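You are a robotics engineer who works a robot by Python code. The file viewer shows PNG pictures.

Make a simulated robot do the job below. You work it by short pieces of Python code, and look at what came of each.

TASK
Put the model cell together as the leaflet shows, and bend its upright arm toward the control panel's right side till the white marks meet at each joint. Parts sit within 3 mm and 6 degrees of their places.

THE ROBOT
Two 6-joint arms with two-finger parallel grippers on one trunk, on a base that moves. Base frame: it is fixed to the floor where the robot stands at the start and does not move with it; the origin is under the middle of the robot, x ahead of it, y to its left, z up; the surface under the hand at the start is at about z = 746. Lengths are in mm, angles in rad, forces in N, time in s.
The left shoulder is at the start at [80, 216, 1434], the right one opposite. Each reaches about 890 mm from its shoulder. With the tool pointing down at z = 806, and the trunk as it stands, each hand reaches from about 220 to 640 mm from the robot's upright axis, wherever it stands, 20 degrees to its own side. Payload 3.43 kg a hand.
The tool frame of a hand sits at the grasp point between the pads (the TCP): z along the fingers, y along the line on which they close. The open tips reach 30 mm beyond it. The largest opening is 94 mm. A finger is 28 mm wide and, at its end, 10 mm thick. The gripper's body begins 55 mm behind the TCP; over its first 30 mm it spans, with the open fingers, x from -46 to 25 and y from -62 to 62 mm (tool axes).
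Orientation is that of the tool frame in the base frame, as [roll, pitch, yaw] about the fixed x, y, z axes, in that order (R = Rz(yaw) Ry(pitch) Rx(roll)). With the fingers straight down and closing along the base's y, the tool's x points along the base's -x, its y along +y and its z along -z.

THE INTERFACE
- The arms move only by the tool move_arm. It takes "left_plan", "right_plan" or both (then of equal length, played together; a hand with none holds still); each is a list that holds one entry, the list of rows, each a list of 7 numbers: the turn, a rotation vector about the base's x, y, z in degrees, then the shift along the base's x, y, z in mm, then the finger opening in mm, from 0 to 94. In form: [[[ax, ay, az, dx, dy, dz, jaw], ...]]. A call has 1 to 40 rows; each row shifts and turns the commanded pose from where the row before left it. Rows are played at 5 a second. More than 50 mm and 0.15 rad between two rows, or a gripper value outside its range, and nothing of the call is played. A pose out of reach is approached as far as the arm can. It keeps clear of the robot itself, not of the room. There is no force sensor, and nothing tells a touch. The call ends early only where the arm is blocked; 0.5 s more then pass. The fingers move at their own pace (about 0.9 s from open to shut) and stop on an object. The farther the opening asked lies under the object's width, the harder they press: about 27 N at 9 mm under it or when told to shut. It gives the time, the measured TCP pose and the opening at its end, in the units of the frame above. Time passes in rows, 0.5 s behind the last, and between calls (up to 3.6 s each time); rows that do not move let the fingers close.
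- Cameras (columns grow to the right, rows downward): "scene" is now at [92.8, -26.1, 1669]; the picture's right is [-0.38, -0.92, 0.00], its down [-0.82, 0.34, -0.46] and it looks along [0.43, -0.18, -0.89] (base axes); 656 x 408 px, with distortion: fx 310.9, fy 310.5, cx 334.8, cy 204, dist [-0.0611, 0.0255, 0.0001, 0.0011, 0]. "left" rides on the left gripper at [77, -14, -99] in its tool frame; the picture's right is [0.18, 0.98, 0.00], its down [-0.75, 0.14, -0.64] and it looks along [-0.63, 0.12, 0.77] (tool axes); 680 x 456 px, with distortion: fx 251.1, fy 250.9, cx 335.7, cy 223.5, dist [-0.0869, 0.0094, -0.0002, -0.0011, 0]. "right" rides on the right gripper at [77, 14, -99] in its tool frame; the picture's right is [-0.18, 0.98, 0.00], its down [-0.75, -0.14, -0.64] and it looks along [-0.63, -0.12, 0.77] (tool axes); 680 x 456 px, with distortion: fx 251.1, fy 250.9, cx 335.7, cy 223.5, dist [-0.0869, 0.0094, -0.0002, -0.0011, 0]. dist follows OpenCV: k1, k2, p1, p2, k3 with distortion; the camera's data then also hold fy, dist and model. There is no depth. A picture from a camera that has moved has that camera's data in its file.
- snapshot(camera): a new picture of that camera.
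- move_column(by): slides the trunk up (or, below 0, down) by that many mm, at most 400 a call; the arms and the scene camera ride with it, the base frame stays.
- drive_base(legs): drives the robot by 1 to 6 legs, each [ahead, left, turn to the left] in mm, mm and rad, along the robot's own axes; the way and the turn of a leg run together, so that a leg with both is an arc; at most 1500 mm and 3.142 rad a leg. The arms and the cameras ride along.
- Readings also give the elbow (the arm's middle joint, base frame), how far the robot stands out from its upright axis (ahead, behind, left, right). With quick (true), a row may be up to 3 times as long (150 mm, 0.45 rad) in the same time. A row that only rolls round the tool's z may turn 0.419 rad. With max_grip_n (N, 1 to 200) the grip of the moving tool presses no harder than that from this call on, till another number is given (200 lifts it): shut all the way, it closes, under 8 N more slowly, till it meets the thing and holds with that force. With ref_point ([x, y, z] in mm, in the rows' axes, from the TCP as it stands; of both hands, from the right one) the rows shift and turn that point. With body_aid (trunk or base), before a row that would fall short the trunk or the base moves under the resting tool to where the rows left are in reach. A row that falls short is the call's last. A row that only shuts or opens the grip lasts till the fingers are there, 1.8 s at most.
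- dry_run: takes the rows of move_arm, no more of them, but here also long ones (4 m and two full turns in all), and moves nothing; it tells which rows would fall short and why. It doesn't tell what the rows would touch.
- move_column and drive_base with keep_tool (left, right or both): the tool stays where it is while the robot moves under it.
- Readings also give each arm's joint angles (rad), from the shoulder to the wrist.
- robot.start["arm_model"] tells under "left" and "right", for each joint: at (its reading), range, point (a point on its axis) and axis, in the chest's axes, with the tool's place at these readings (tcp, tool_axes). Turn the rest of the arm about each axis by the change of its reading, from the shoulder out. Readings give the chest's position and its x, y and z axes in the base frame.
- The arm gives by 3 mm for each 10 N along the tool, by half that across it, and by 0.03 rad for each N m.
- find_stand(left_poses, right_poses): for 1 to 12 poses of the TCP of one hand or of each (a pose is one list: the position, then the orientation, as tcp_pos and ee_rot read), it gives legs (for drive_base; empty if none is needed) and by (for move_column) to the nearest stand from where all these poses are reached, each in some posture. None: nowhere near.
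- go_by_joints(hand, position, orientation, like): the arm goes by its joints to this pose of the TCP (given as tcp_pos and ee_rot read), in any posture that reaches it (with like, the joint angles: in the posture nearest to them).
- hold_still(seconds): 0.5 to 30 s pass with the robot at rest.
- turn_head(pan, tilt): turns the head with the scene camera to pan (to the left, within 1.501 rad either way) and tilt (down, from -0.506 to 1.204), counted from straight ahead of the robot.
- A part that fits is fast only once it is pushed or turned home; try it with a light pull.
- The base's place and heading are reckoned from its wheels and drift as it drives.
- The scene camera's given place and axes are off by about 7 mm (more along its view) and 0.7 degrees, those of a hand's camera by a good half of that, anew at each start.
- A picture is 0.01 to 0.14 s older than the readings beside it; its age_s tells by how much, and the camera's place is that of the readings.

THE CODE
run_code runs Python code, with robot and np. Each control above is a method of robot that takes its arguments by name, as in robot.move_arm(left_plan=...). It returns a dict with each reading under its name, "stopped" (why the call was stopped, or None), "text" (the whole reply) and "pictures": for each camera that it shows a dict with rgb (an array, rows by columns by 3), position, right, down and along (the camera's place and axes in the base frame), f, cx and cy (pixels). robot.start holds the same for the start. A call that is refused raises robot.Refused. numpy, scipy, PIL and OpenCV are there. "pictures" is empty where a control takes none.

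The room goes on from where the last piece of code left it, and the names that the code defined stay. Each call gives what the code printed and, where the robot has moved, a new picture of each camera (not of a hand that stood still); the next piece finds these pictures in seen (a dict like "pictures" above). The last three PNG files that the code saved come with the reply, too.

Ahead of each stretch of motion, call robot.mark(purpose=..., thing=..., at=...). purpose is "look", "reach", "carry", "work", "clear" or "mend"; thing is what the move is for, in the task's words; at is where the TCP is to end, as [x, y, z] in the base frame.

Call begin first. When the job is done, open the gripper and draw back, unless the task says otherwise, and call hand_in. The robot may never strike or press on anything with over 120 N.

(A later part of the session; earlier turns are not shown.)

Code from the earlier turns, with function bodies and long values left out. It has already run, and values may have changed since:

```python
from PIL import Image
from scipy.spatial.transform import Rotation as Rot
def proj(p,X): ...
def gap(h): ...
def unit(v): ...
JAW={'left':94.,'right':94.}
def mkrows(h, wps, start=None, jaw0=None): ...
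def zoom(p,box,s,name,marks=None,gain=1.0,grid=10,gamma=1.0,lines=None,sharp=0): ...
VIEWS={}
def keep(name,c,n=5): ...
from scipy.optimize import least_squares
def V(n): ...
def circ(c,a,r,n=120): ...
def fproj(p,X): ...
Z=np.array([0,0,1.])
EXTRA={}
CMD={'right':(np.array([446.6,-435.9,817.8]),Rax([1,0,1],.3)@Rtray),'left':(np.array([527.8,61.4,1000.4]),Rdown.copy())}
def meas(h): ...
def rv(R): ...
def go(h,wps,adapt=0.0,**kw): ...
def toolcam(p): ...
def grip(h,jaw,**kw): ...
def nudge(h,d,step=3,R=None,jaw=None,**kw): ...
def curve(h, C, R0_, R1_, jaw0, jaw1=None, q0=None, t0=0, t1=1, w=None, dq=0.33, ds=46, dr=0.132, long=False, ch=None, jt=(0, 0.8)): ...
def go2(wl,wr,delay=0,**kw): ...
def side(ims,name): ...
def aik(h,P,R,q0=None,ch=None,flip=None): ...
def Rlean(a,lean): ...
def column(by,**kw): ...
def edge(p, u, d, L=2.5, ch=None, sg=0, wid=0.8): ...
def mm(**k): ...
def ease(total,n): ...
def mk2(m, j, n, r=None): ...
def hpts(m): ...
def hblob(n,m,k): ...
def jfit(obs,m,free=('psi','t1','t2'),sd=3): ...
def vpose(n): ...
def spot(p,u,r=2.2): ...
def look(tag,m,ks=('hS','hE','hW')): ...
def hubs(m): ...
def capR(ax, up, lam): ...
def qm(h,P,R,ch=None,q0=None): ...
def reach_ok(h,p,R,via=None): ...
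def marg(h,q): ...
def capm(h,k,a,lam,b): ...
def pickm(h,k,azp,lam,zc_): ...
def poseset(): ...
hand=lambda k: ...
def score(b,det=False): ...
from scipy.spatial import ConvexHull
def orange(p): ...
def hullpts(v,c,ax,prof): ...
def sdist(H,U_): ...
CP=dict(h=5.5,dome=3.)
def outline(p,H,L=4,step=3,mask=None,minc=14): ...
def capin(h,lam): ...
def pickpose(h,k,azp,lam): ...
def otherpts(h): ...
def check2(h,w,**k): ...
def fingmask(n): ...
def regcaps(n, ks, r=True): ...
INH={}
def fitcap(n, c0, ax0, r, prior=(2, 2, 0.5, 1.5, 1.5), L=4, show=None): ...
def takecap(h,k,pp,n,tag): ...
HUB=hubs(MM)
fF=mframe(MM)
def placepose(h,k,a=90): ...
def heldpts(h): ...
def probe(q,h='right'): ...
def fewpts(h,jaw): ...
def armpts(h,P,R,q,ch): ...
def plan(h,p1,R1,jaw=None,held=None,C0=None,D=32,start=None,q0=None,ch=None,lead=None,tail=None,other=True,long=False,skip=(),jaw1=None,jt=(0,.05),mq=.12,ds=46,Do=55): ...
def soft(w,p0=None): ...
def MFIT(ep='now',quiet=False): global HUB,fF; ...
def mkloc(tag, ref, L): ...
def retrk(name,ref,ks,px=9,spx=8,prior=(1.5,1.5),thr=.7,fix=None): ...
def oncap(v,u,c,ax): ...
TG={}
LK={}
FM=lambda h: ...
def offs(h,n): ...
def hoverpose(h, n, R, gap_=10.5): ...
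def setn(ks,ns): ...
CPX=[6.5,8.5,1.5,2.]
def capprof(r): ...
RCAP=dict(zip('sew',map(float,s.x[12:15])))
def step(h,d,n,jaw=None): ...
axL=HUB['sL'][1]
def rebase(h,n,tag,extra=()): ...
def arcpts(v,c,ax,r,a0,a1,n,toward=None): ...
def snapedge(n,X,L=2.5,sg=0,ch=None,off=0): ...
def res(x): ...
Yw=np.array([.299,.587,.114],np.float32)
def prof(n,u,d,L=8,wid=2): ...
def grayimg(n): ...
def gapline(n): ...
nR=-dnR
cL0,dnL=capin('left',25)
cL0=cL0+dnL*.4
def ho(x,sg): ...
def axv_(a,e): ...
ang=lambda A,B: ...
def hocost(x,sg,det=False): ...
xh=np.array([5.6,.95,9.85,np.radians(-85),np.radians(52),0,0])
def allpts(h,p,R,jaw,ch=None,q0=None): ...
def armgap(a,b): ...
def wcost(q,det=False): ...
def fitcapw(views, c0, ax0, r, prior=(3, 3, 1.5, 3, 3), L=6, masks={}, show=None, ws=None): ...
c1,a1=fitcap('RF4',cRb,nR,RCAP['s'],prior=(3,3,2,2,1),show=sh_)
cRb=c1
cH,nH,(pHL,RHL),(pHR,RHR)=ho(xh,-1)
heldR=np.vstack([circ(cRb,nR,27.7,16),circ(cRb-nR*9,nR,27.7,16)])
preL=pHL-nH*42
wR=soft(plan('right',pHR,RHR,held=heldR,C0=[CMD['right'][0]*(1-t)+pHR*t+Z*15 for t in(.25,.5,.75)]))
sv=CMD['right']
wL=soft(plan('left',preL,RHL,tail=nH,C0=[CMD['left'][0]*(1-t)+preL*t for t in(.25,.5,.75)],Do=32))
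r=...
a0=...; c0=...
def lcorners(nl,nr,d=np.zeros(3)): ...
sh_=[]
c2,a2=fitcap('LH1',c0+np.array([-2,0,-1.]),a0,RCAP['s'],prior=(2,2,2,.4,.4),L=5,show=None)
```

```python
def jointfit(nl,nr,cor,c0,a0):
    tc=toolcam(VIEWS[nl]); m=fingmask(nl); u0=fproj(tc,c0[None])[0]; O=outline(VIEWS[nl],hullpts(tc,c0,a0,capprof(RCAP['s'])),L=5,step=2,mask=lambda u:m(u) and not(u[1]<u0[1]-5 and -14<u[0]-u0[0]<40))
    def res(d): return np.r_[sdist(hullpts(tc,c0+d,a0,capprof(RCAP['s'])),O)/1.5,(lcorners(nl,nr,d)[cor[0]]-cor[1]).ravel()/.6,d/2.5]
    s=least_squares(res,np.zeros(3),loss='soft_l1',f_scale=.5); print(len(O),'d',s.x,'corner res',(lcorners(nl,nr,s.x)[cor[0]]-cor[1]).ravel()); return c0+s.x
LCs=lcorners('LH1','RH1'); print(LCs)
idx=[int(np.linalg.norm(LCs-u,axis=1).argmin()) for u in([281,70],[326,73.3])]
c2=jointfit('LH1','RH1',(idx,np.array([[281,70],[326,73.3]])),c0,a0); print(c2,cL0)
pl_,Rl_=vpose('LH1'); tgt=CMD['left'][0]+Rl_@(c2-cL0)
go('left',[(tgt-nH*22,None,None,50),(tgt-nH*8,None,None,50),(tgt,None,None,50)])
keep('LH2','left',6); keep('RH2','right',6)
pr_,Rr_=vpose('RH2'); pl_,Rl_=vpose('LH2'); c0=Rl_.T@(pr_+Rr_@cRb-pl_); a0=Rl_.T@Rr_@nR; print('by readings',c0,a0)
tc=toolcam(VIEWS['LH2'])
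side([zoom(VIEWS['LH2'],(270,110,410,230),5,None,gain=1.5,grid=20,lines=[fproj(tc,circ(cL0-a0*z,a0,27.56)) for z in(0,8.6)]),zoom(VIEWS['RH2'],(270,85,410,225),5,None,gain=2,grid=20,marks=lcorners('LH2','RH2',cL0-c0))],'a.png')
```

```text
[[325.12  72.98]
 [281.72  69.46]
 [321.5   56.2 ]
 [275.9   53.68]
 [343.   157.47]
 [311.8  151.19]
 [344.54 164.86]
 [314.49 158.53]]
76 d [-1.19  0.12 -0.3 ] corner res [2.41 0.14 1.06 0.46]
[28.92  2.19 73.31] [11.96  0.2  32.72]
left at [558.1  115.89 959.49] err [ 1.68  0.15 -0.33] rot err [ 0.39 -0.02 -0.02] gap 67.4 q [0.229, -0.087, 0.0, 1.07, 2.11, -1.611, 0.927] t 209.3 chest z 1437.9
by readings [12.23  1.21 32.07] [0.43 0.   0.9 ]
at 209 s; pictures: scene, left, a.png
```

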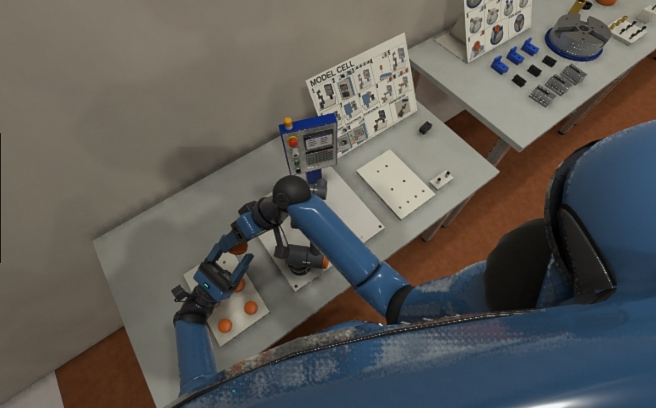

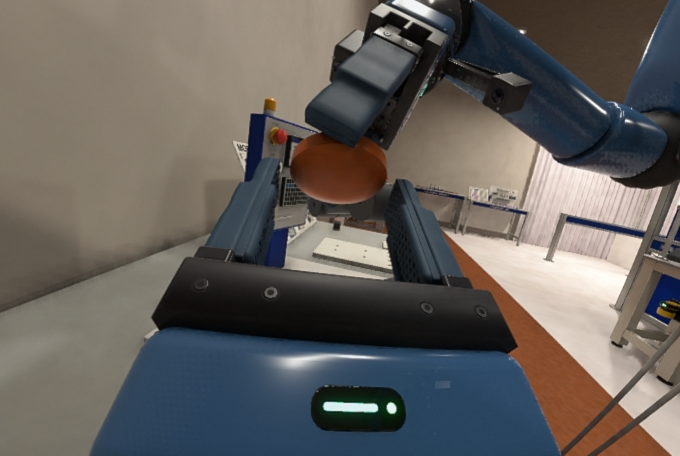

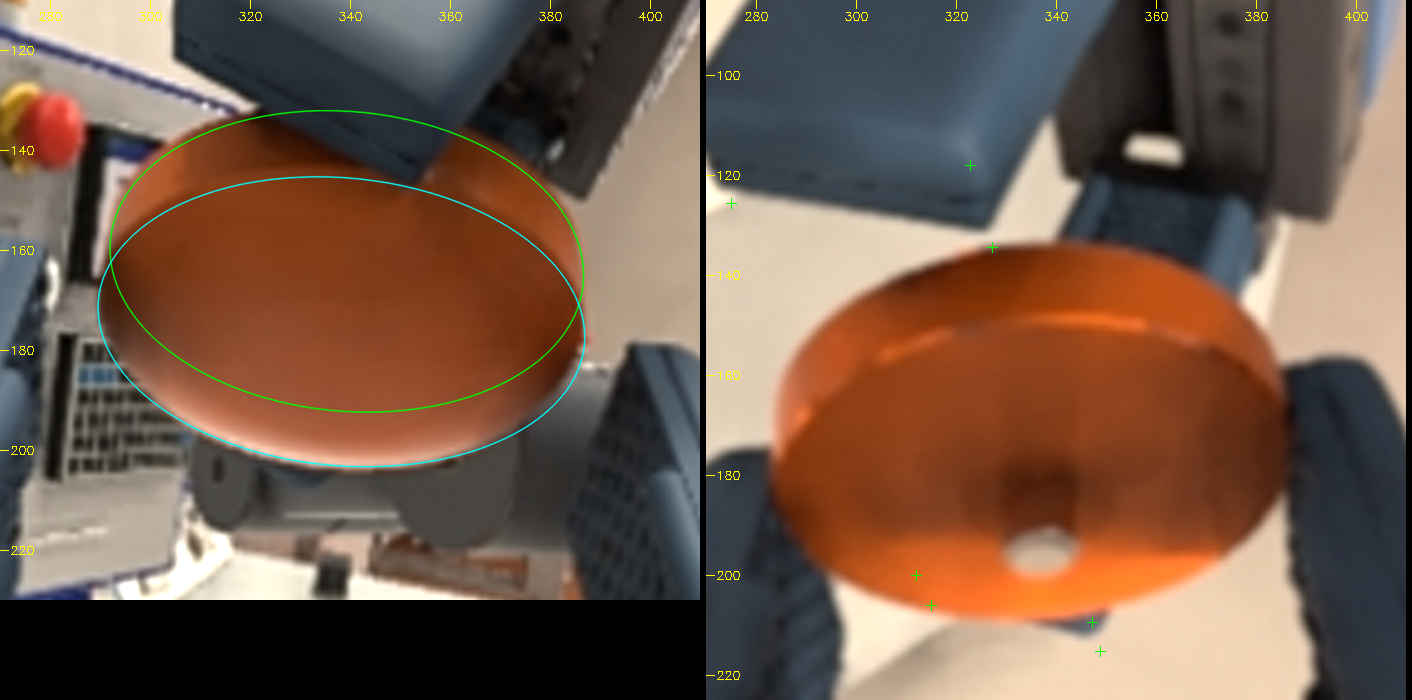

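```python
nudge('left',nH*1.5)
grip('left',2*RCAP['s']-14)
keep('LH3','left',6); keep('RH3','right',6); tc=toolcam(VIEWS['LH3'])
side([zoom(VIEWS['LH3'],(270,110,410,230),5,None,gain=1.5,grid=20,lines=[fproj(tc,circ(cL0-a0*z,a0,27.56)) for z in(0,8.6)]),zoom(VIEWS['RH3'],(270,85,410,225),5,None,gain=2,grid=20)],'a.png')
```

```text
left at [557.54 115.6  960.39] err [ 1.04  0.77 -0.61] rot err [ 0.34  0.01 -0.01] gap 67.4 q [0.229, -0.087, 0.0, 1.073, 2.11, -1.609, 0.929] t 209.6 chest z 1437.9
gap 54.1 t 210.6 None
at 211 s; pictures: scene, left, a.png
```

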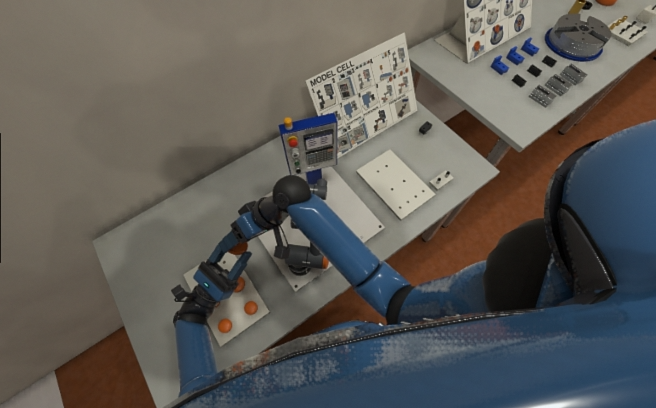

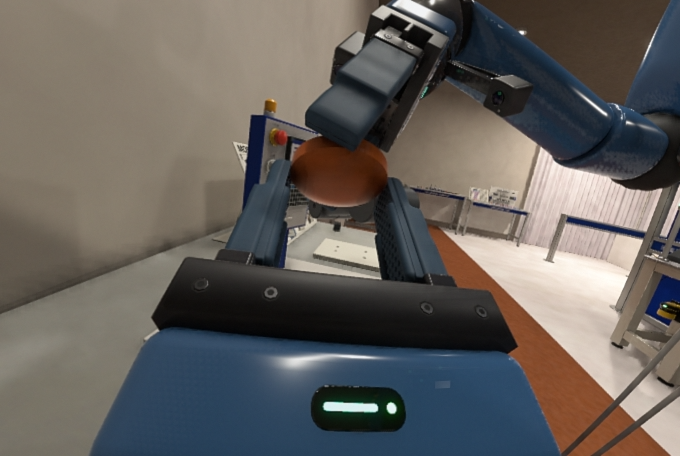

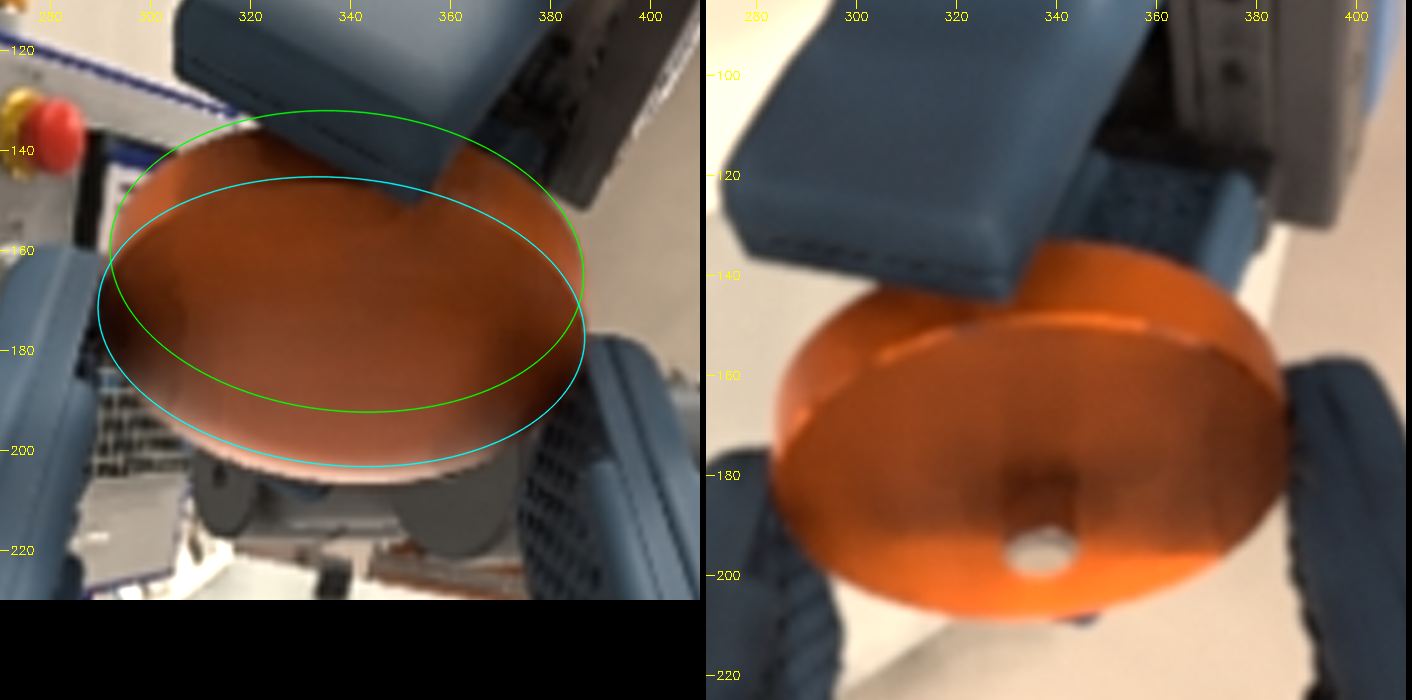

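```python
for lam in(0,-4,-8):
    ci,ai=capin('right',lam); o=[]
    for a in(60,90,120):
        c,ax=HUB['eR']; R=capR(ax,Z*np.cos(np.radians(a))-fF['v']*np.sin(np.radians(a)),lam); P=np.array([c-R@ci+ax*6,c-R@ci-ax*28+fF['v']*22]); o.append(marg('right',aik('right',P,np.array([R,R]),np.array([.5,-.2,0,1.5,1.5,-1.6,0]))).min(1).round(2).tolist())
    print(lam,o,'pick',[(a,round(float(marg('right',aik('right',*pickpose('right','e1',a,lam),np.array([0,0,0,1,0,-1.,0]))).min()),2)) for a in(-60,-40,-25,0)])
INH['left']=(cL0+np.array([-.7,.3,-.6]),dnL)
pSL,RSL=placepose('left','sL',58); lkL=pSL-axL*22
Rwt=Rlean(-25,-4); pwt=np.array([548,-8,1062.])
p0,R0_=CMD['right']; p1=p0+nH*28
wR=[(p0,R0_,66,50),(p0+nH*12,R0_,66,50),(p1,R0_,66,50)]+soft(curve('right',[p1,p1+nH*35,pwt],R0_,Rwt,66,ds=30))
check2('right',wR,thr=45,jaw0=66)
sv=CMD['right']; CMD['right']=(pwt,Rwt); pl0,Rl0=CMD['left']
wL=soft(plan('left',lkL,RSL,held=heldpts('left'),lead=-nH,tail=axL,C0=[pl0-nH*30,(pl0+lkL)/2-axL*30,lkL-axL*40])); check2('left',wL,held=heldpts('left'),thr=45); CMD['right']=sv
```

```text
0 [[0.21, 0.22], [0.21, 0.23], [0.21, 0.23]] pick [(-60, 0.36), (-40, 0.36), (-25, 0.36), (0, 0.35)]
-4 [[0.27, 0.28], [0.27, 0.28], [0.25, 0.27]] pick [(-60, 0.35), (-40, 0.31), (-25, 0.28), (0, 0.23)]
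-8 [[0.33, 0.22], [0.33, 0.22], [0.31, 0.25]] pick [(-60, 0.32), (-40, 0.18), (-25, -0.25), (0, -0.29)]
curve 17 rows, bow [ 0.24 -0.96  0.04] pen 1.52
21 rows; max dq/row 0.24; limit margin -0.24; q end [-0.5   0.36  0.    1.83  0.04 -2.25  0.53] 
  near: [((13.0, 0), ('finger', 'other'))]
  margin -0.24 joint 5 row 20
plan: length 148 top z 961 margin 0.25 near [(19, 'turret', 25), (22, 'sA', 25), (35, 'tray', 24), (42, 'table', 25), (54, 'other', 0)]
curve 11 rows, bow [ 0.02 -0.01  0.04] pen 0.00
12 rows; max dq/row 0.11; limit margin 0.25; q end [ 0.06  0.32  0.    0.61  1.27 -1.59 -0.15] 
  near: [((11.8, 11), ('held', 'turret')), ((15.0, 11), ('held', 'sA')), ((21.0, 11), ('finger', 'turret')), ((22.8, 11), ('finger', 'sA')), ((24.0, 11), ('held', 'base')), ((27.8, 11), ('finger', 'base')), ((40.5, 11), ('body', 'tray'))]
  margin 0.25 joint 5 row 4
at 211 s; pictures: none, as the robot has not moved
```

```python
pwt=p0+nH*36+np.array([0,8,0.])*0
wR=[(p0,R0_,66,50),(p0+nH*12,R0_,66,50),(p0+nH*27,R0_,66,50),(pwt,R0_,66,50)]
check2('right',wR,thr=45,jaw0=66)
CMD['right']=(pwt,R0_); wL=soft(plan('left',lkL,RSL,held=heldpts('left'),lead=-nH,tail=axL,C0=[pl0-nH*30,(pl0+lkL)/2-axL*30,lkL-axL*40])); check2('left',wL,held=heldpts('left'),thr=35); CMD['right']=sv
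tc=toolcam(VIEWS['RH3']); print('hub end in right picture',fproj(tc,((HUB['sL'][0]-pwt)@R0_)[None]))
robot.mark(purpose='mend',thing='fallen large cap',at=pSL.tolist())
go('right',wR[:1]); print(gap('left'))
go2(wL,wR[1:],delay=2)
keep('LS1','left',8); keep('RS1','right',8)
u=proj(V('RS1'),HUB['sL'][0])[0]
side([zoom(VIEWS['LS1'],(275,75,405,225),5,None,gain=1.8,grid=20),zoom(VIEWS['RS1'],(u[0]-70,max(0,u[1]-75),u[0]+80,max(0,u[1]-75)+150),5,None,gain=2,grid=20)],'a.png')
```

```text
4 rows; max dq/row 0.04; limit margin 0.45; q end [-0.38  0.07  0.    1.93  0.66 -1.55  0.16] 
  near: [((13.0, 0), ('finger', 'other'))]
  margin 0.45 joint 5 row 3
plan: length 153 top z 961 margin 0.24 near [(1, 'other', 0), (19, 'turret', 25), (22, 'sA', 25), (34, 'tray', 24), (42, 'table', 25)]
curve 11 rows, bow [ 0.04 -0.01  0.06] pen 0.00
12 rows; max dq/row 0.11; limit margin 0.24; q end [ 0.06  0.32  0.    0.61  1.27 -1.59 -0.15] 
  near: [((11.8, 11), ('held', 'turret')), ((15.0, 11), ('held', 'sA')), ((21.0, 11), ('finger', 'turret')), ((22.8, 11), ('finger', 'sA')), ((24.0, 11), ('held', 'base')), ((27.0, 0), ('held', 'other')), ((27.8, 11), ('finger', 'base'))]
  margin 0.24 joint 5 row 4
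hub end in right picture [[67.61 43.24]]
right at [ 558.07   78.14 1001.86] err [-0.19 -1.97  0.25] rot err [ 0.26 -0.04 -0.16] gap 65.7 q [-0.433, 0.038, 0.0, 1.871, 0.639, -1.449, 0.15] t 211.6 chest z 1437.9
54.1
left at [548.56  38.44 841.34] err [ 0.49 -1.   -0.49] rot err [0.01 0.16 0.29] gap 54.1 q [0.056, 0.332, 0.0, 0.593, 1.278, -1.585, -0.152]
right at [ 559.93   56.34 1030.49] err [-0.26 -1.69  0.51] rot err [ 0.24 -0.11 -0.11] gap 65.7 q [-0.374, 0.066, 0.0, 1.934, 0.66, -1.555, 0.159]
t 214.8 None [135.2, 183.1, 1437.9]
at 215 s; pictures: scene, right, left, a.png
```

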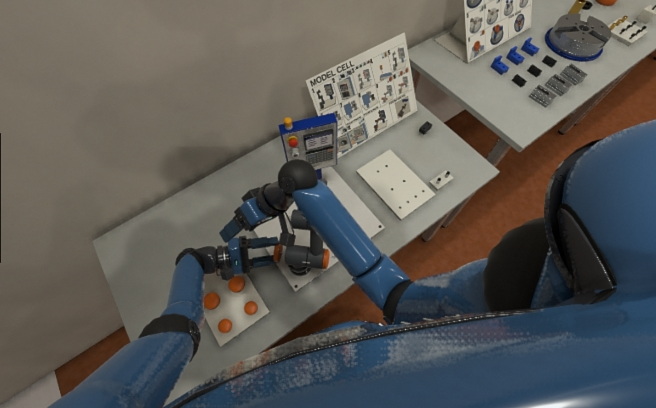

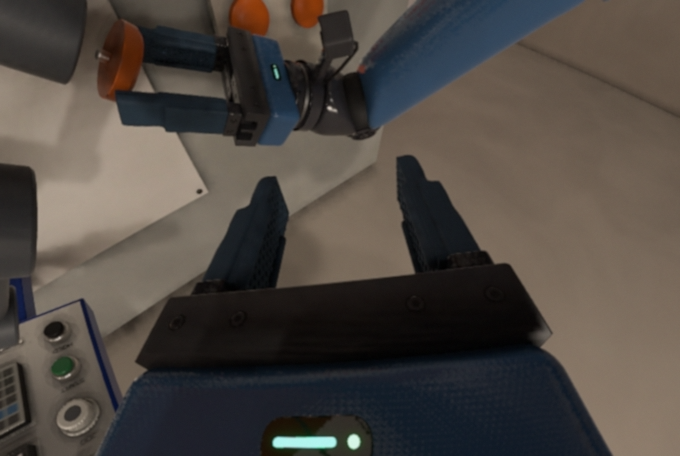

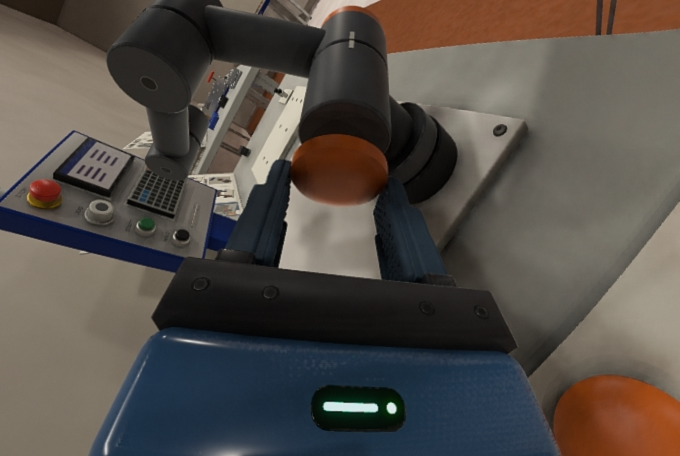

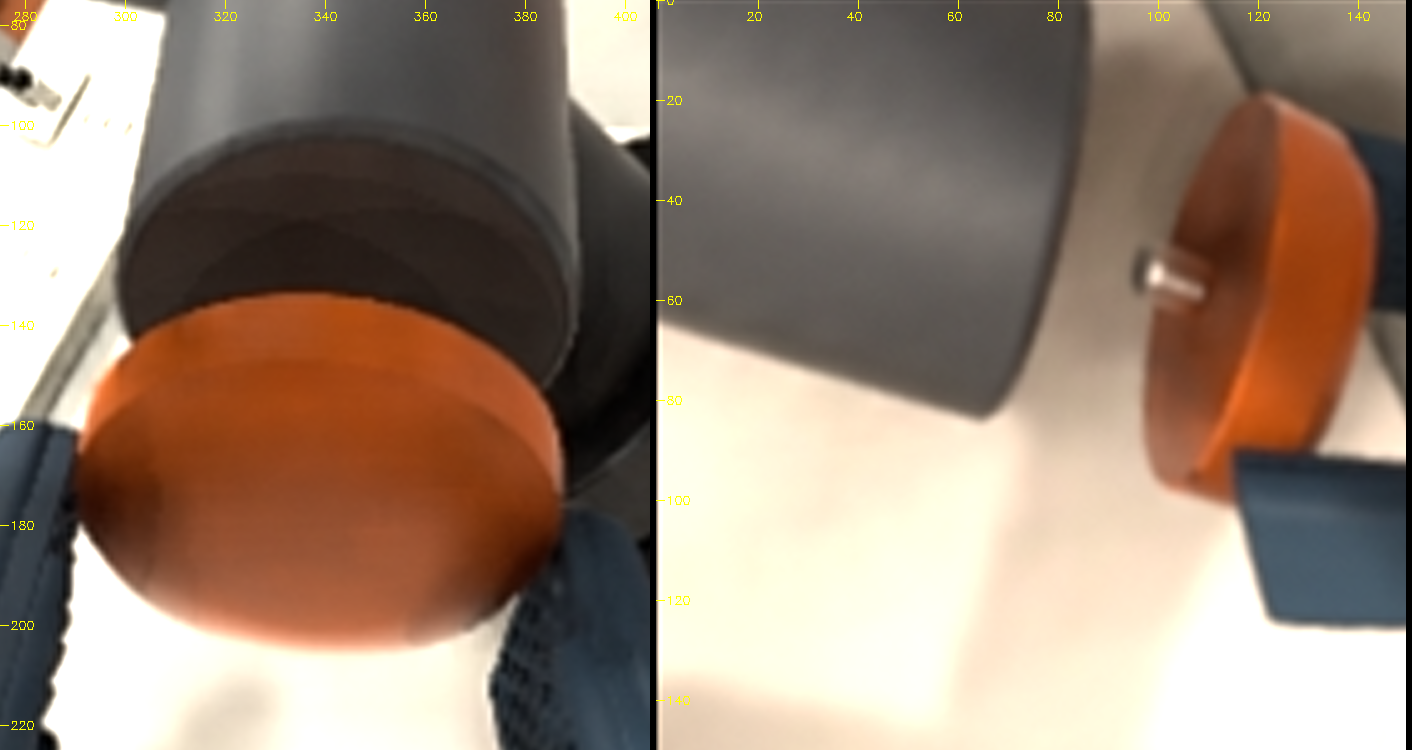

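```python
import inspect
Image.fromarray(VIEWS['LS1']['rgb']).resize((1360,912),Image.BICUBIC).save('a.png')
Image.fromarray(VIEWS['RS1']['rgb']).resize((1360,912),Image.BICUBIC).save('b.png')
```

```text
at 215 s; pictures: a.png, b.png
```

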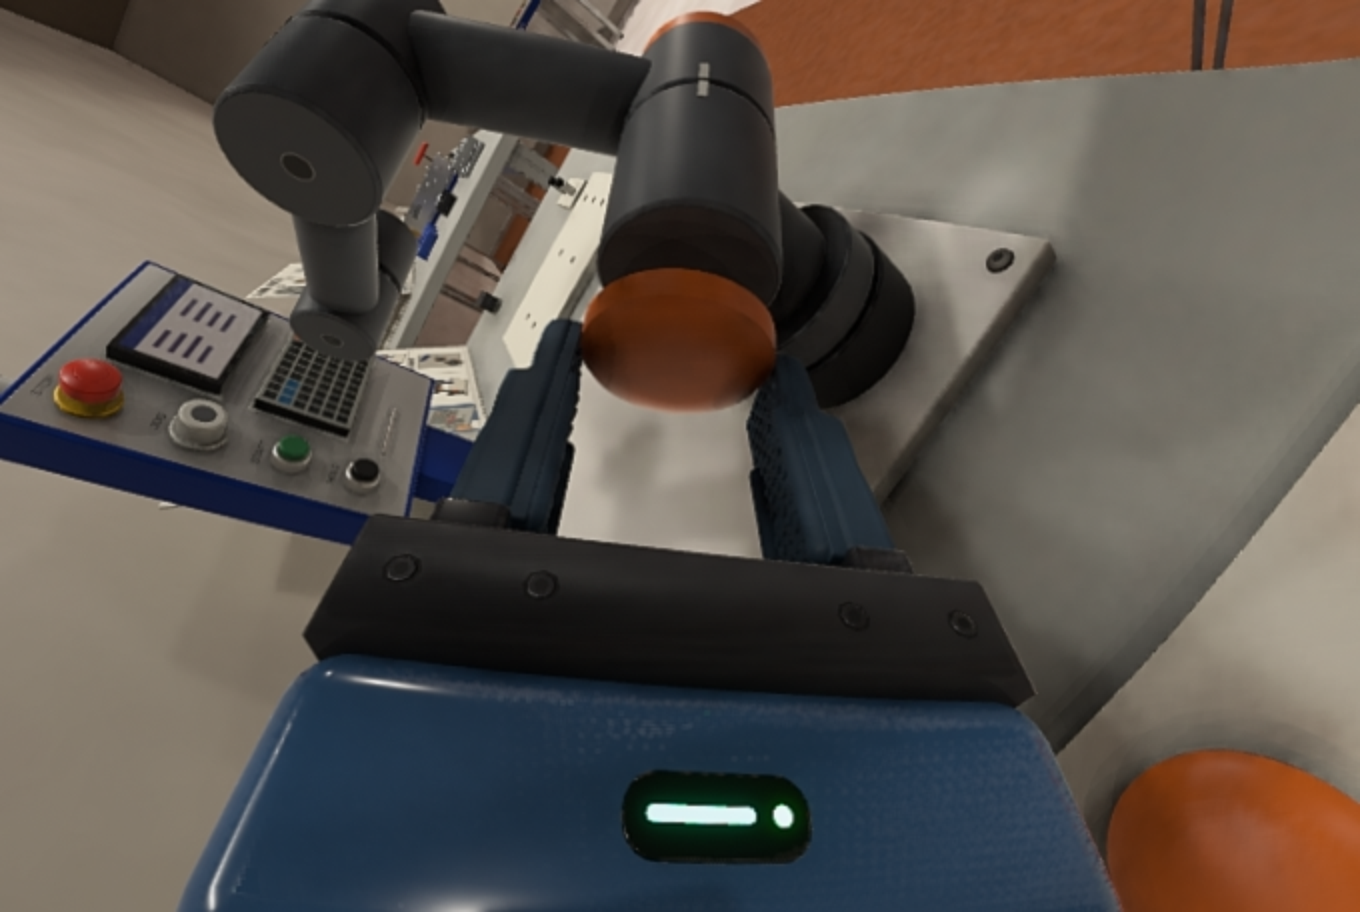

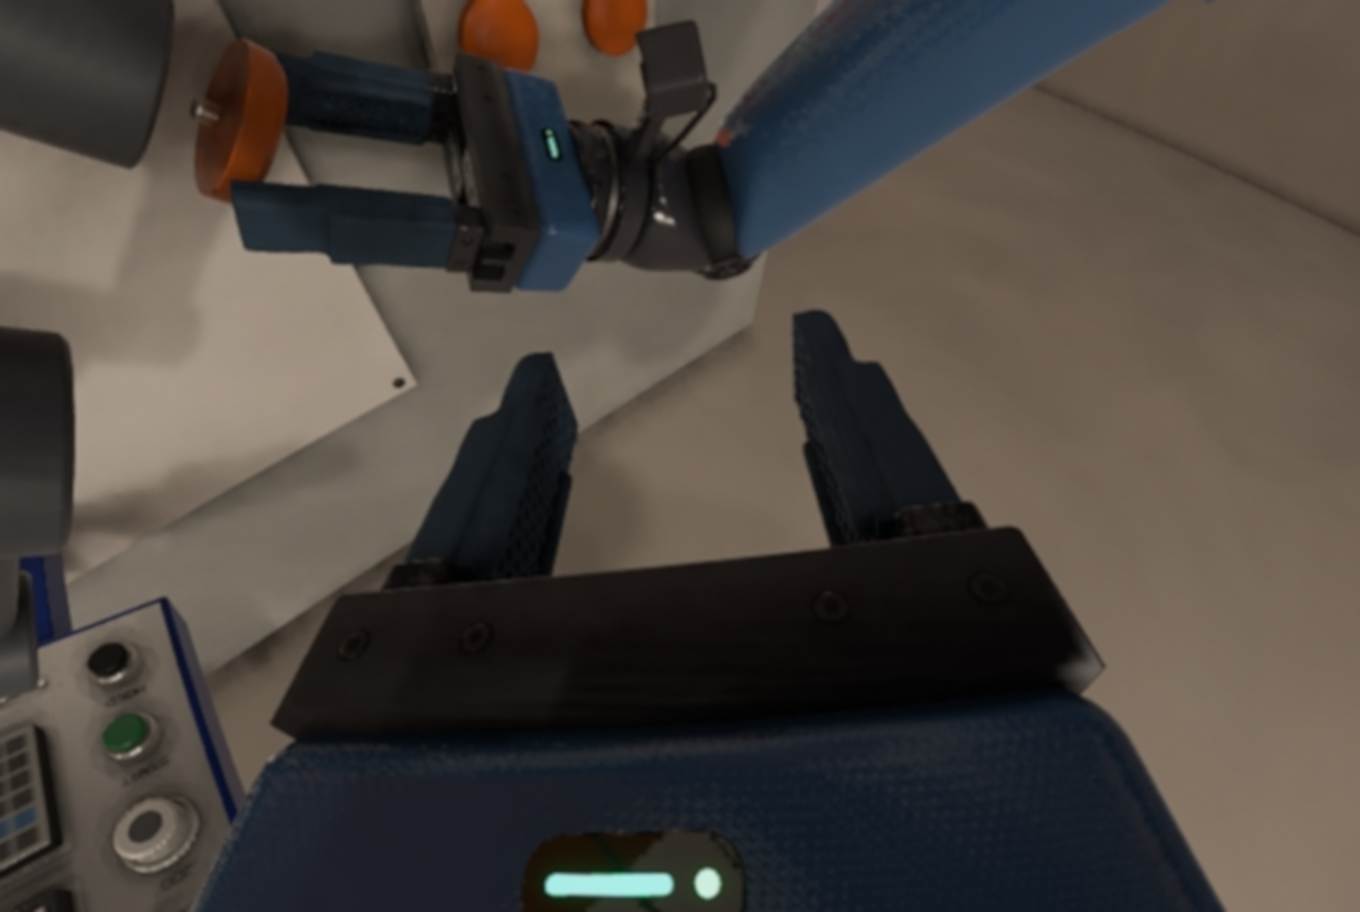

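```python
print(INH, TG, dnL, CPX, CP)
sh=[]
old=(np.array([12.28,.37,32.61]),dnL)
for n in('LC4','LS1'):
    for pr in((2,2,.5,1.5,1.5),(3,3,3,5,5),(3,3,3,.01,.01)):
        c,a=fitcap(n,*old,RCAP['s'],prior=pr,L=5,show=sh if pr[3]==5 else None)
side(sh,'a.png')
retrk('LS1',*LK['left']); offs('left','LS1')
```

```text
{'right': (array([ 0.19,  1.33, 30.42]), array([0.01, 0.  , 1.  ])), 'left': (array([11.26,  0.5 , 32.12]), array([0.42, 0.  , 0.91]))} {'right': array([420.83, -56.34, 839.82]), 'left': array([504.37,   4.55, 839.55])} [0.42 0.   0.91] [np.float64(8.622021995203454), np.float64(11.52120004667057), np.float64(2.373556856161698), np.float64(2.0)] {'h': 8.6, 'dome': 3}
LC4 58 pts rms px 1.03 shift [ 0.58 -0.78  0.04  0.38  1.68] cap at [12.83 -0.41 32.4 ]
LC4 58 pts rms px 1.06 shift [ 0.51 -0.83 -0.01  0.79  2.  ] cap at [12.74 -0.46 32.39]
LC4 58 pts rms px 1.09 shift [ 0.82 -0.5   0.01  0.    0.  ] cap at [13.03 -0.13 32.27]
LS1 55 pts rms px 0.56 shift [-1.97 -0.28 -0.07  3.33  0.73] cap at [10.47  0.09 33.38]
LS1 55 pts rms px 0.56 shift [-1.96 -0.34 -0.22  3.96  1.06] cap at [10.41  0.03 33.24]
LS1 55 pts rms px 0.68 shift [-2.8  -0.08  1.14  0.   -0.  ] cap at [10.23  0.29 34.83]
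8 landmarks; pnp rms px 0.14 eps [-1.12 -0.32  0.39  0.25  1.23  0.9 ]
left cap - hole (in, v, z) [-21.58   1.26   0.39] tilt deg [0.25 0.06] cmd-true [-0.43 -1.03 -0.29]
at 215 s; pictures: a.png
```

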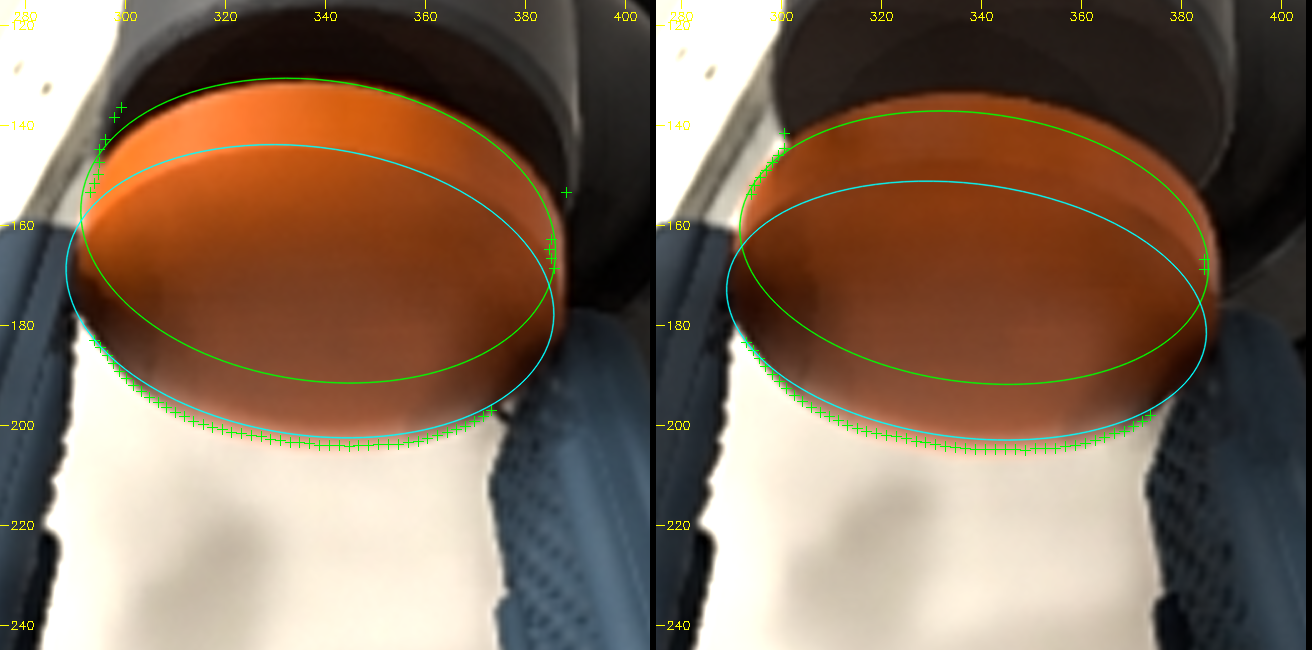

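```python
def edges_of(n,c,ax,r,L=4):
    tc=toolcam(VIEWS[n]); H=hullpts(tc,c,ax,capprof(r)); Hc=np.vstack([H,H[:1]]); d=np.r_[0,np.cumsum(np.linalg.norm(np.diff(Hc,axis=0),axis=1))]; t=np.arange(0,d[-1],2.)
    at=lambda t:np.stack([np.interp(t%d[-1],d,Hc[:,i]) for i in(0,1)],1); P=at(t); T=at(t+1.5)-at(t-1.5); N=np.stack([T[:,1],-T[:,0]],1); N/=np.linalg.norm(N,axis=1,keepdims=True); m=fingmask(n); out=[]
    for u,nn in zip(P,N):
        if not m(u): continue
        tt,S=prof(n,u,nn,L+3,.8); Yl=S@Yw; o=(S[:,0]-S[:,2])/(S[:,0]+8)
        if o[:3].mean()<.4 or o[-3:].mean()>.45: continue
        dY=Yl[-4:].mean()-Yl[:4].mean(); 
        if abs(dY)<14: continue
        out.append(edge(VIEWS[n],u,nn,L,sg=np.sign(dY)))
    return np.array(out)
def crease(n,c,ax,r):
    tc=toolcam(VIEWS[n]); P=fproj(tc,circ(c-ax*8.62,ax,r,120)); cc=P.mean(0); out=[]
    for u in P:
        if u[1]<cc[1]-8:
            nn=unit((u-cc)/[48**2,29**2]); tt,S=prof(n,u,nn,4,1); dY=(S@Yw)[-3:].mean()-(S@Yw)[:3].mean()
            if dY>5: out.append(edge(VIEWS[n],u,nn,2.5,sg=1,wid=1.5))
    return np.array(out)
def fit2(n,c0,ax0,r,prior=(3,3,3,5,5),show=None,usecr=True):
    tc=toolcam(VIEWS[n]); O=edges_of(n,c0,ax0,r); Cc=crease(n,c0,ax0,r); e1=unit(np.cross([0,1.,0],ax0)); e2=np.cross(ax0,e1); B=np.array([e1,e2,ax0])
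    un=lambda x:(c0+x[:3]@B,unit(ax0+np.radians(x[3])*e1+np.radians(x[4])*e2))
    def res(x):
        c,ax=un(x); R_=[sdist(hullpts(tc,c,ax,capprof(r)),O)]
        if usecr and len(Cc): P=fproj(tc,circ(c-ax*8.62,ax,r,120)); R_.append(sdist(P[ConvexHull(P).vertices],Cc)*.5)
        return np.r_[np.concatenate(R_),x/prior]
    s=least_squares(res,np.zeros(5),loss='soft_l1',f_scale=.5); c,ax=un(s.x)
    print(n,len(O),len(Cc),'rms px %.2f'%np.sqrt(np.mean(s.fun[:-5]**2)),'shift',s.x,'cap at',c)
    if show is not None: show.append(zoom(VIEWS[n],(275,115,405,225),5,None,gain=1.5,marks=np.vstack([O,Cc]),grid=20,lines=[fproj(tc,circ(c-ax*z,ax,r)) for z in(0,CP['h'])]))
    return c,ax
sh=[]
for n,c0 in(('LC4',old[0]),('LS1',np.array([11.3,.4,32.6]))):
    for pr in((3,3,3,5,5),(3,3,3,.01,.01),(3,.01,3,3,3)):
        fit2(n,c0,dnL,RCAP['s'],pr,show=sh if pr[3]==5 else None)
side(sh,'a.png')
zoom(VIEWS['RS1'],(40,0,180,130),8,'b.png',gain=1.8,gamma=.8);
```

```text
LC4 104 43 rms px 0.46 shift [ 1.09 -0.14 -0.45  0.99 -0.22] cap at [13.08  0.23 31.74]
LC4 104 43 rms px 0.56 shift [ 0.14  0.02  0.15  0.   -0.  ] cap at [12.47  0.39 32.69]
LC4 104 43 rms px 0.49 shift [ 0.84 -0.   -0.27  0.82  0.  ] cap at [12.93  0.37 32.01]
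LS1 101 32 rms px 0.55 shift [ 1.07 -0.11 -0.43  1.76 -0.21] cap at [12.09  0.29 31.75]
LS1 101 32 rms px 0.68 shift [-0.69  0.19  0.69  0.   -0.  ] cap at [10.97  0.59 33.52]
LS1 101 32 rms px 0.55 shift [ 0.84 -0.   -0.27  1.6  -0.06] cap at [11.95  0.4  32.  ]
at 215 s; pictures: a.png, b.png
```

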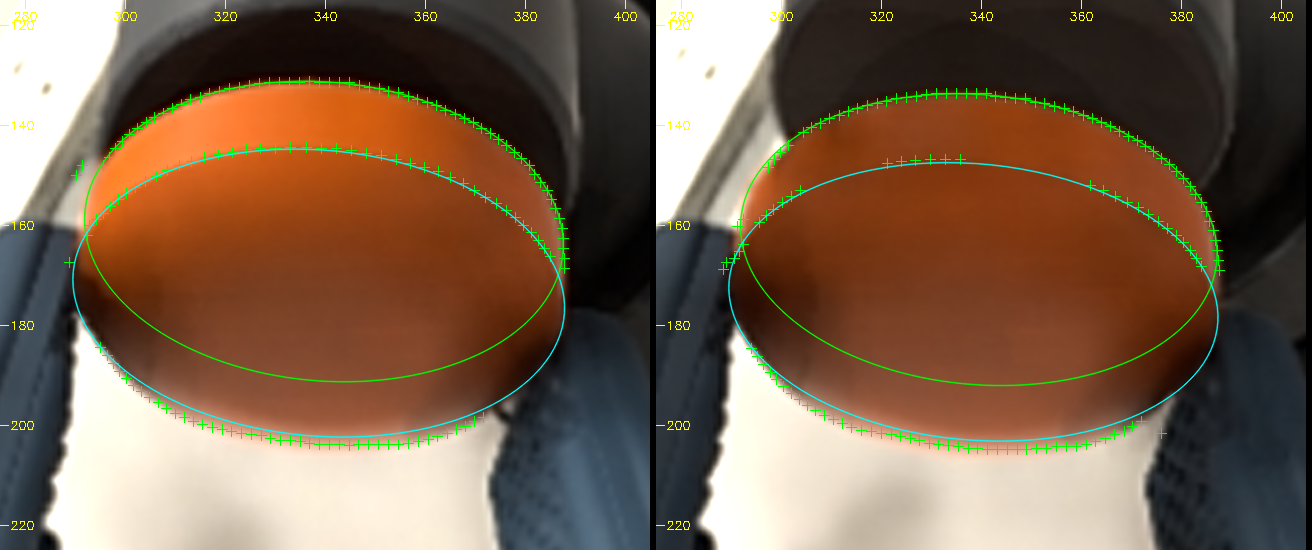

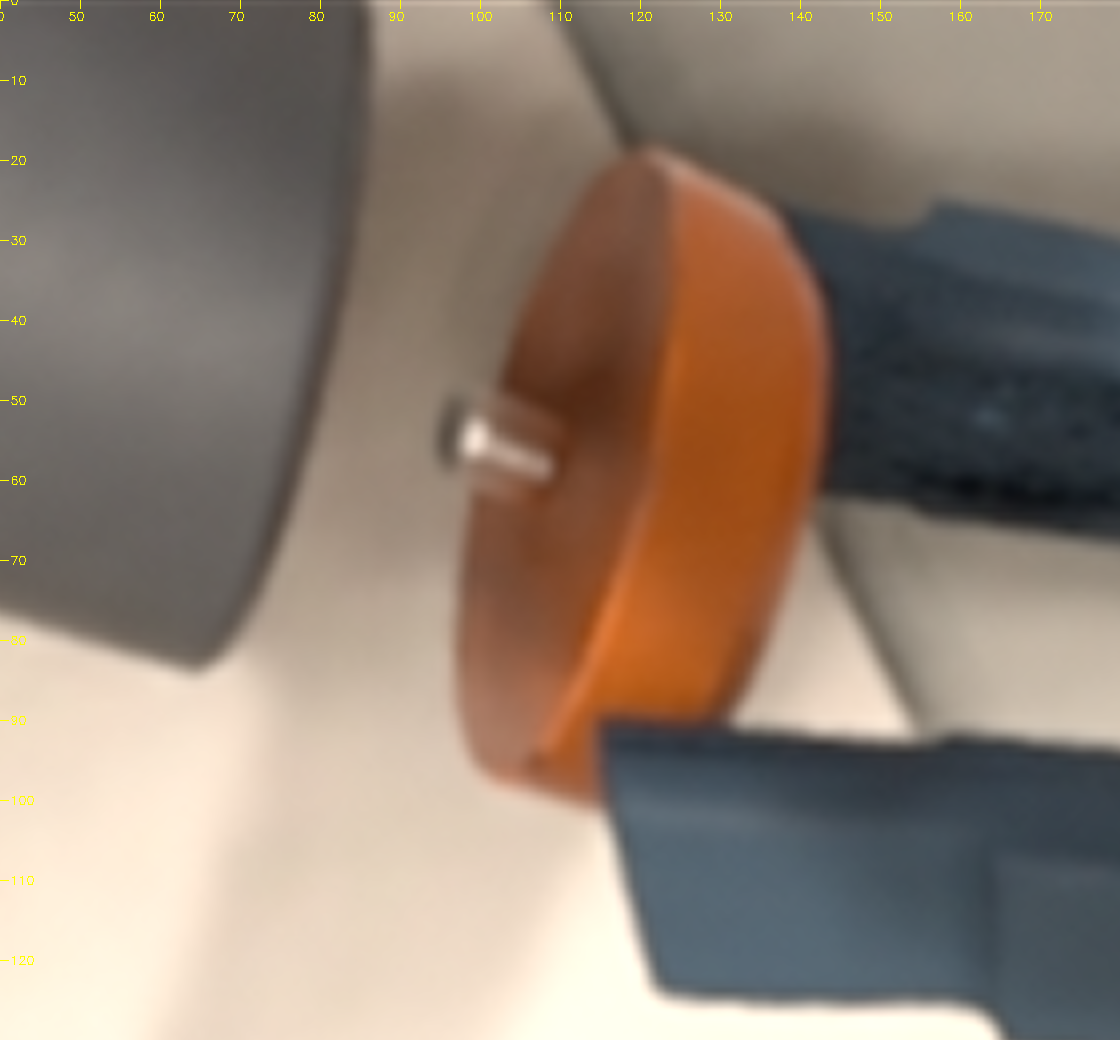

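```python
e1_=unit(np.cross([0,1.,0],dnL))
INH['left']=(np.array([11.3,.42,32.6]),unit(dnL+np.radians(.6)*e1_))
d=offs('left','LS1'); F=FM('left')
p,Rt=vpose('LS1'); pc,Rc=CMD['left']
# small turn to square the cap
dR=Rot.align_vectors([F[0]],[Rt@INH['left'][1]])[0].as_matrix(); print(rv(dR))
cap=p+Rt@INH['left'][0]
tgt=pc+(TG['left']+F.T@np.array([-10.8,-1.0,.45])-cap)+(Rt@INH['left'][0]-dR@Rt@INH['left'][0])
robot.mark(purpose='carry',thing='large cap for the left end of the shoulder joint',at=[float(x) for x in tgt+F[0]*10])
go('left',[(tgt,dR@Rc,None,4)])
keep('LS2','left',5); keep('RS2','right',6)
retrk('LS2',*LK['left']); offs('left','LS2')
zoom(VIEWS['RS2'],(20,0,160,130),8,'b.png',gain=1.8,gamma=.8);
```

```text
left cap - hole (in, v, z) [-21.12   1.45   0.37] tilt deg [-0.25  0.38] cmd-true [-0.43 -1.03 -0.29]
[ 0.23 -0.31  0.25]
Traceback (most recent call last):
  File "code21", line 11, in go
    pm,Rm=meas(h); CMD[h]=(p,R)
          ~~~~^^^
  File "code21", line 4, in meas
    p,R=tpose(h); r=ST['last']; pf,Rf=fk(h,r[h+'_joint angles'],np.array(r['chest position']),Rot.from_matrix(np.array(r['chest axes']).T).as_matrix()); pr,Rr=pose(h)
        ~~~~~^^^
  File "code13", line 3, in tpose
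    p=snap(h); p['cam']=h; return toolpose(p)
                                  ~~~~~~~~^^^
  File "code12", line 36, in toolpose
    M,t=MG[p['cam']]; R=Rc(p)@M.T; return p['position']-R@t,R
                        ~~^^^
TypeError: 'numpy.ndarray' object is not callable
at 216 s; pictures: scene, left
```

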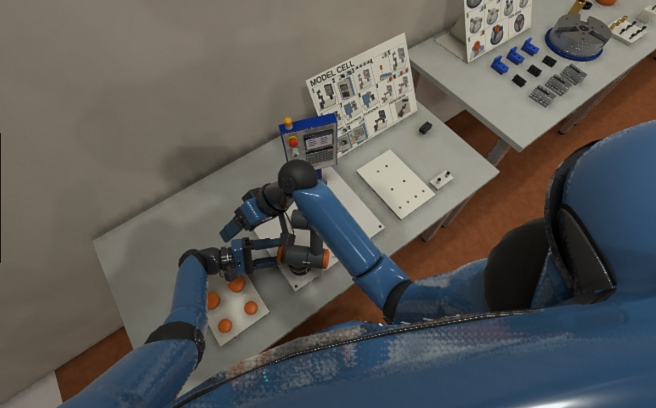

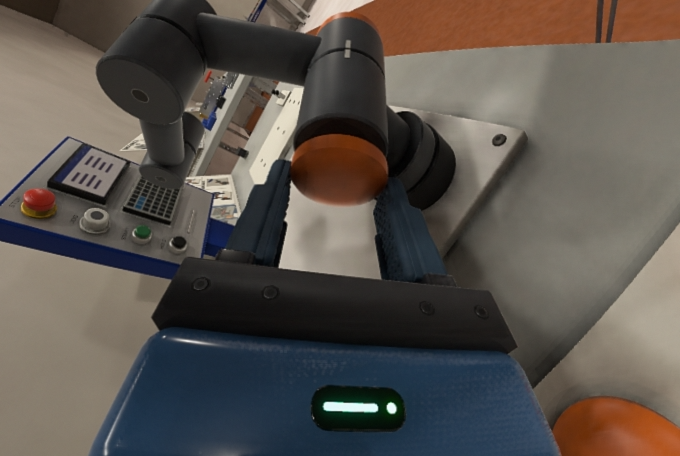

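```python
Rcmd_=Rc
Rc=lambda p:np.array([p['right'],p['down'],p['along']],float).T
import types,dis
def used_globals():
    U={}
    def walk(co,nm):
        for i in dis.get_instructions(co):
            if i.opname=='LOAD_GLOBAL': U.setdefault(i.argval,set()).add(nm)
        for c_ in co.co_consts:
            if isinstance(c_,types.CodeType): walk(c_,nm)
    for k,v in list(globals().items()):
        if isinstance(v,types.FunctionType) and v.__globals__ is globals(): walk(v.__code__,k)
    return U
UG=used_globals()
print({k:UG[k] for k in ('F','d','p','Rt','pc','dR','cap','tgt','old','sh','c','a','n','pr','c0','e1_','f','crease','fit2','edges_of') if k in UG})
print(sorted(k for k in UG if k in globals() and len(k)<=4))
CMD['left']=(tgt,dR@Rcmd_)
print(meas('left'),CMD['left'][0])
keep('LS2','left',5); keep('RS2','right',6)
retrk('LS2',*LK['left']); offs('left','LS2')
zoom(VIEWS['RS2'],(20,0,160,130),8,'b.png',gain=1.8,gamma=.8);
```

```text
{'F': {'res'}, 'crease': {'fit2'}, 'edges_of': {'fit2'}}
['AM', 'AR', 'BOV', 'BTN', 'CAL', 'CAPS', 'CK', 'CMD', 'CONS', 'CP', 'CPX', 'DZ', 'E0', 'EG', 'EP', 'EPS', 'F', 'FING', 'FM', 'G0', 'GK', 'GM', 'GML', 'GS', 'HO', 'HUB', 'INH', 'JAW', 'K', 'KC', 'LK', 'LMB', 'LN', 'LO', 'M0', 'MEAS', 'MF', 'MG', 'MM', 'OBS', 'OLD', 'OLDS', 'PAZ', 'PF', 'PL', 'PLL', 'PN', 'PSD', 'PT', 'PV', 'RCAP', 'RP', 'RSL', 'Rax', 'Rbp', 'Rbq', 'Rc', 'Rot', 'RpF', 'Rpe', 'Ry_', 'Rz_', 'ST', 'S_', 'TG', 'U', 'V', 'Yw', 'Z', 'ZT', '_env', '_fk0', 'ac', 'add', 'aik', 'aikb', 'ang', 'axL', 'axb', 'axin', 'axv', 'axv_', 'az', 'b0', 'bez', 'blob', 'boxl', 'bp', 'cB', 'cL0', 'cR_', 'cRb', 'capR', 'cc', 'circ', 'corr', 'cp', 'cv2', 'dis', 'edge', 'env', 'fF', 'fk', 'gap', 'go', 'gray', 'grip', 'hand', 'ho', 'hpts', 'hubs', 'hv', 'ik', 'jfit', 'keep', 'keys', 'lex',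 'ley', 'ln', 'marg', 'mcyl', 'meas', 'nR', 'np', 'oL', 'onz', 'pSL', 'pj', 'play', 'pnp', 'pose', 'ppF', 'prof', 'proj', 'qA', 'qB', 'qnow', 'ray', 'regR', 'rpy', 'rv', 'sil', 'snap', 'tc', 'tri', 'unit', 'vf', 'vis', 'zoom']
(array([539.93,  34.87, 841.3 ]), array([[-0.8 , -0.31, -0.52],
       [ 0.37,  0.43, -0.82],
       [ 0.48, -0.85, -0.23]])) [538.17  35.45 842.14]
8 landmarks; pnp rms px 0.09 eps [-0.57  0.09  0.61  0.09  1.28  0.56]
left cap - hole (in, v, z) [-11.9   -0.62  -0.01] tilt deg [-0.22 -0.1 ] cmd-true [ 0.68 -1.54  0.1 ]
at 216 s; pictures: b.png
```

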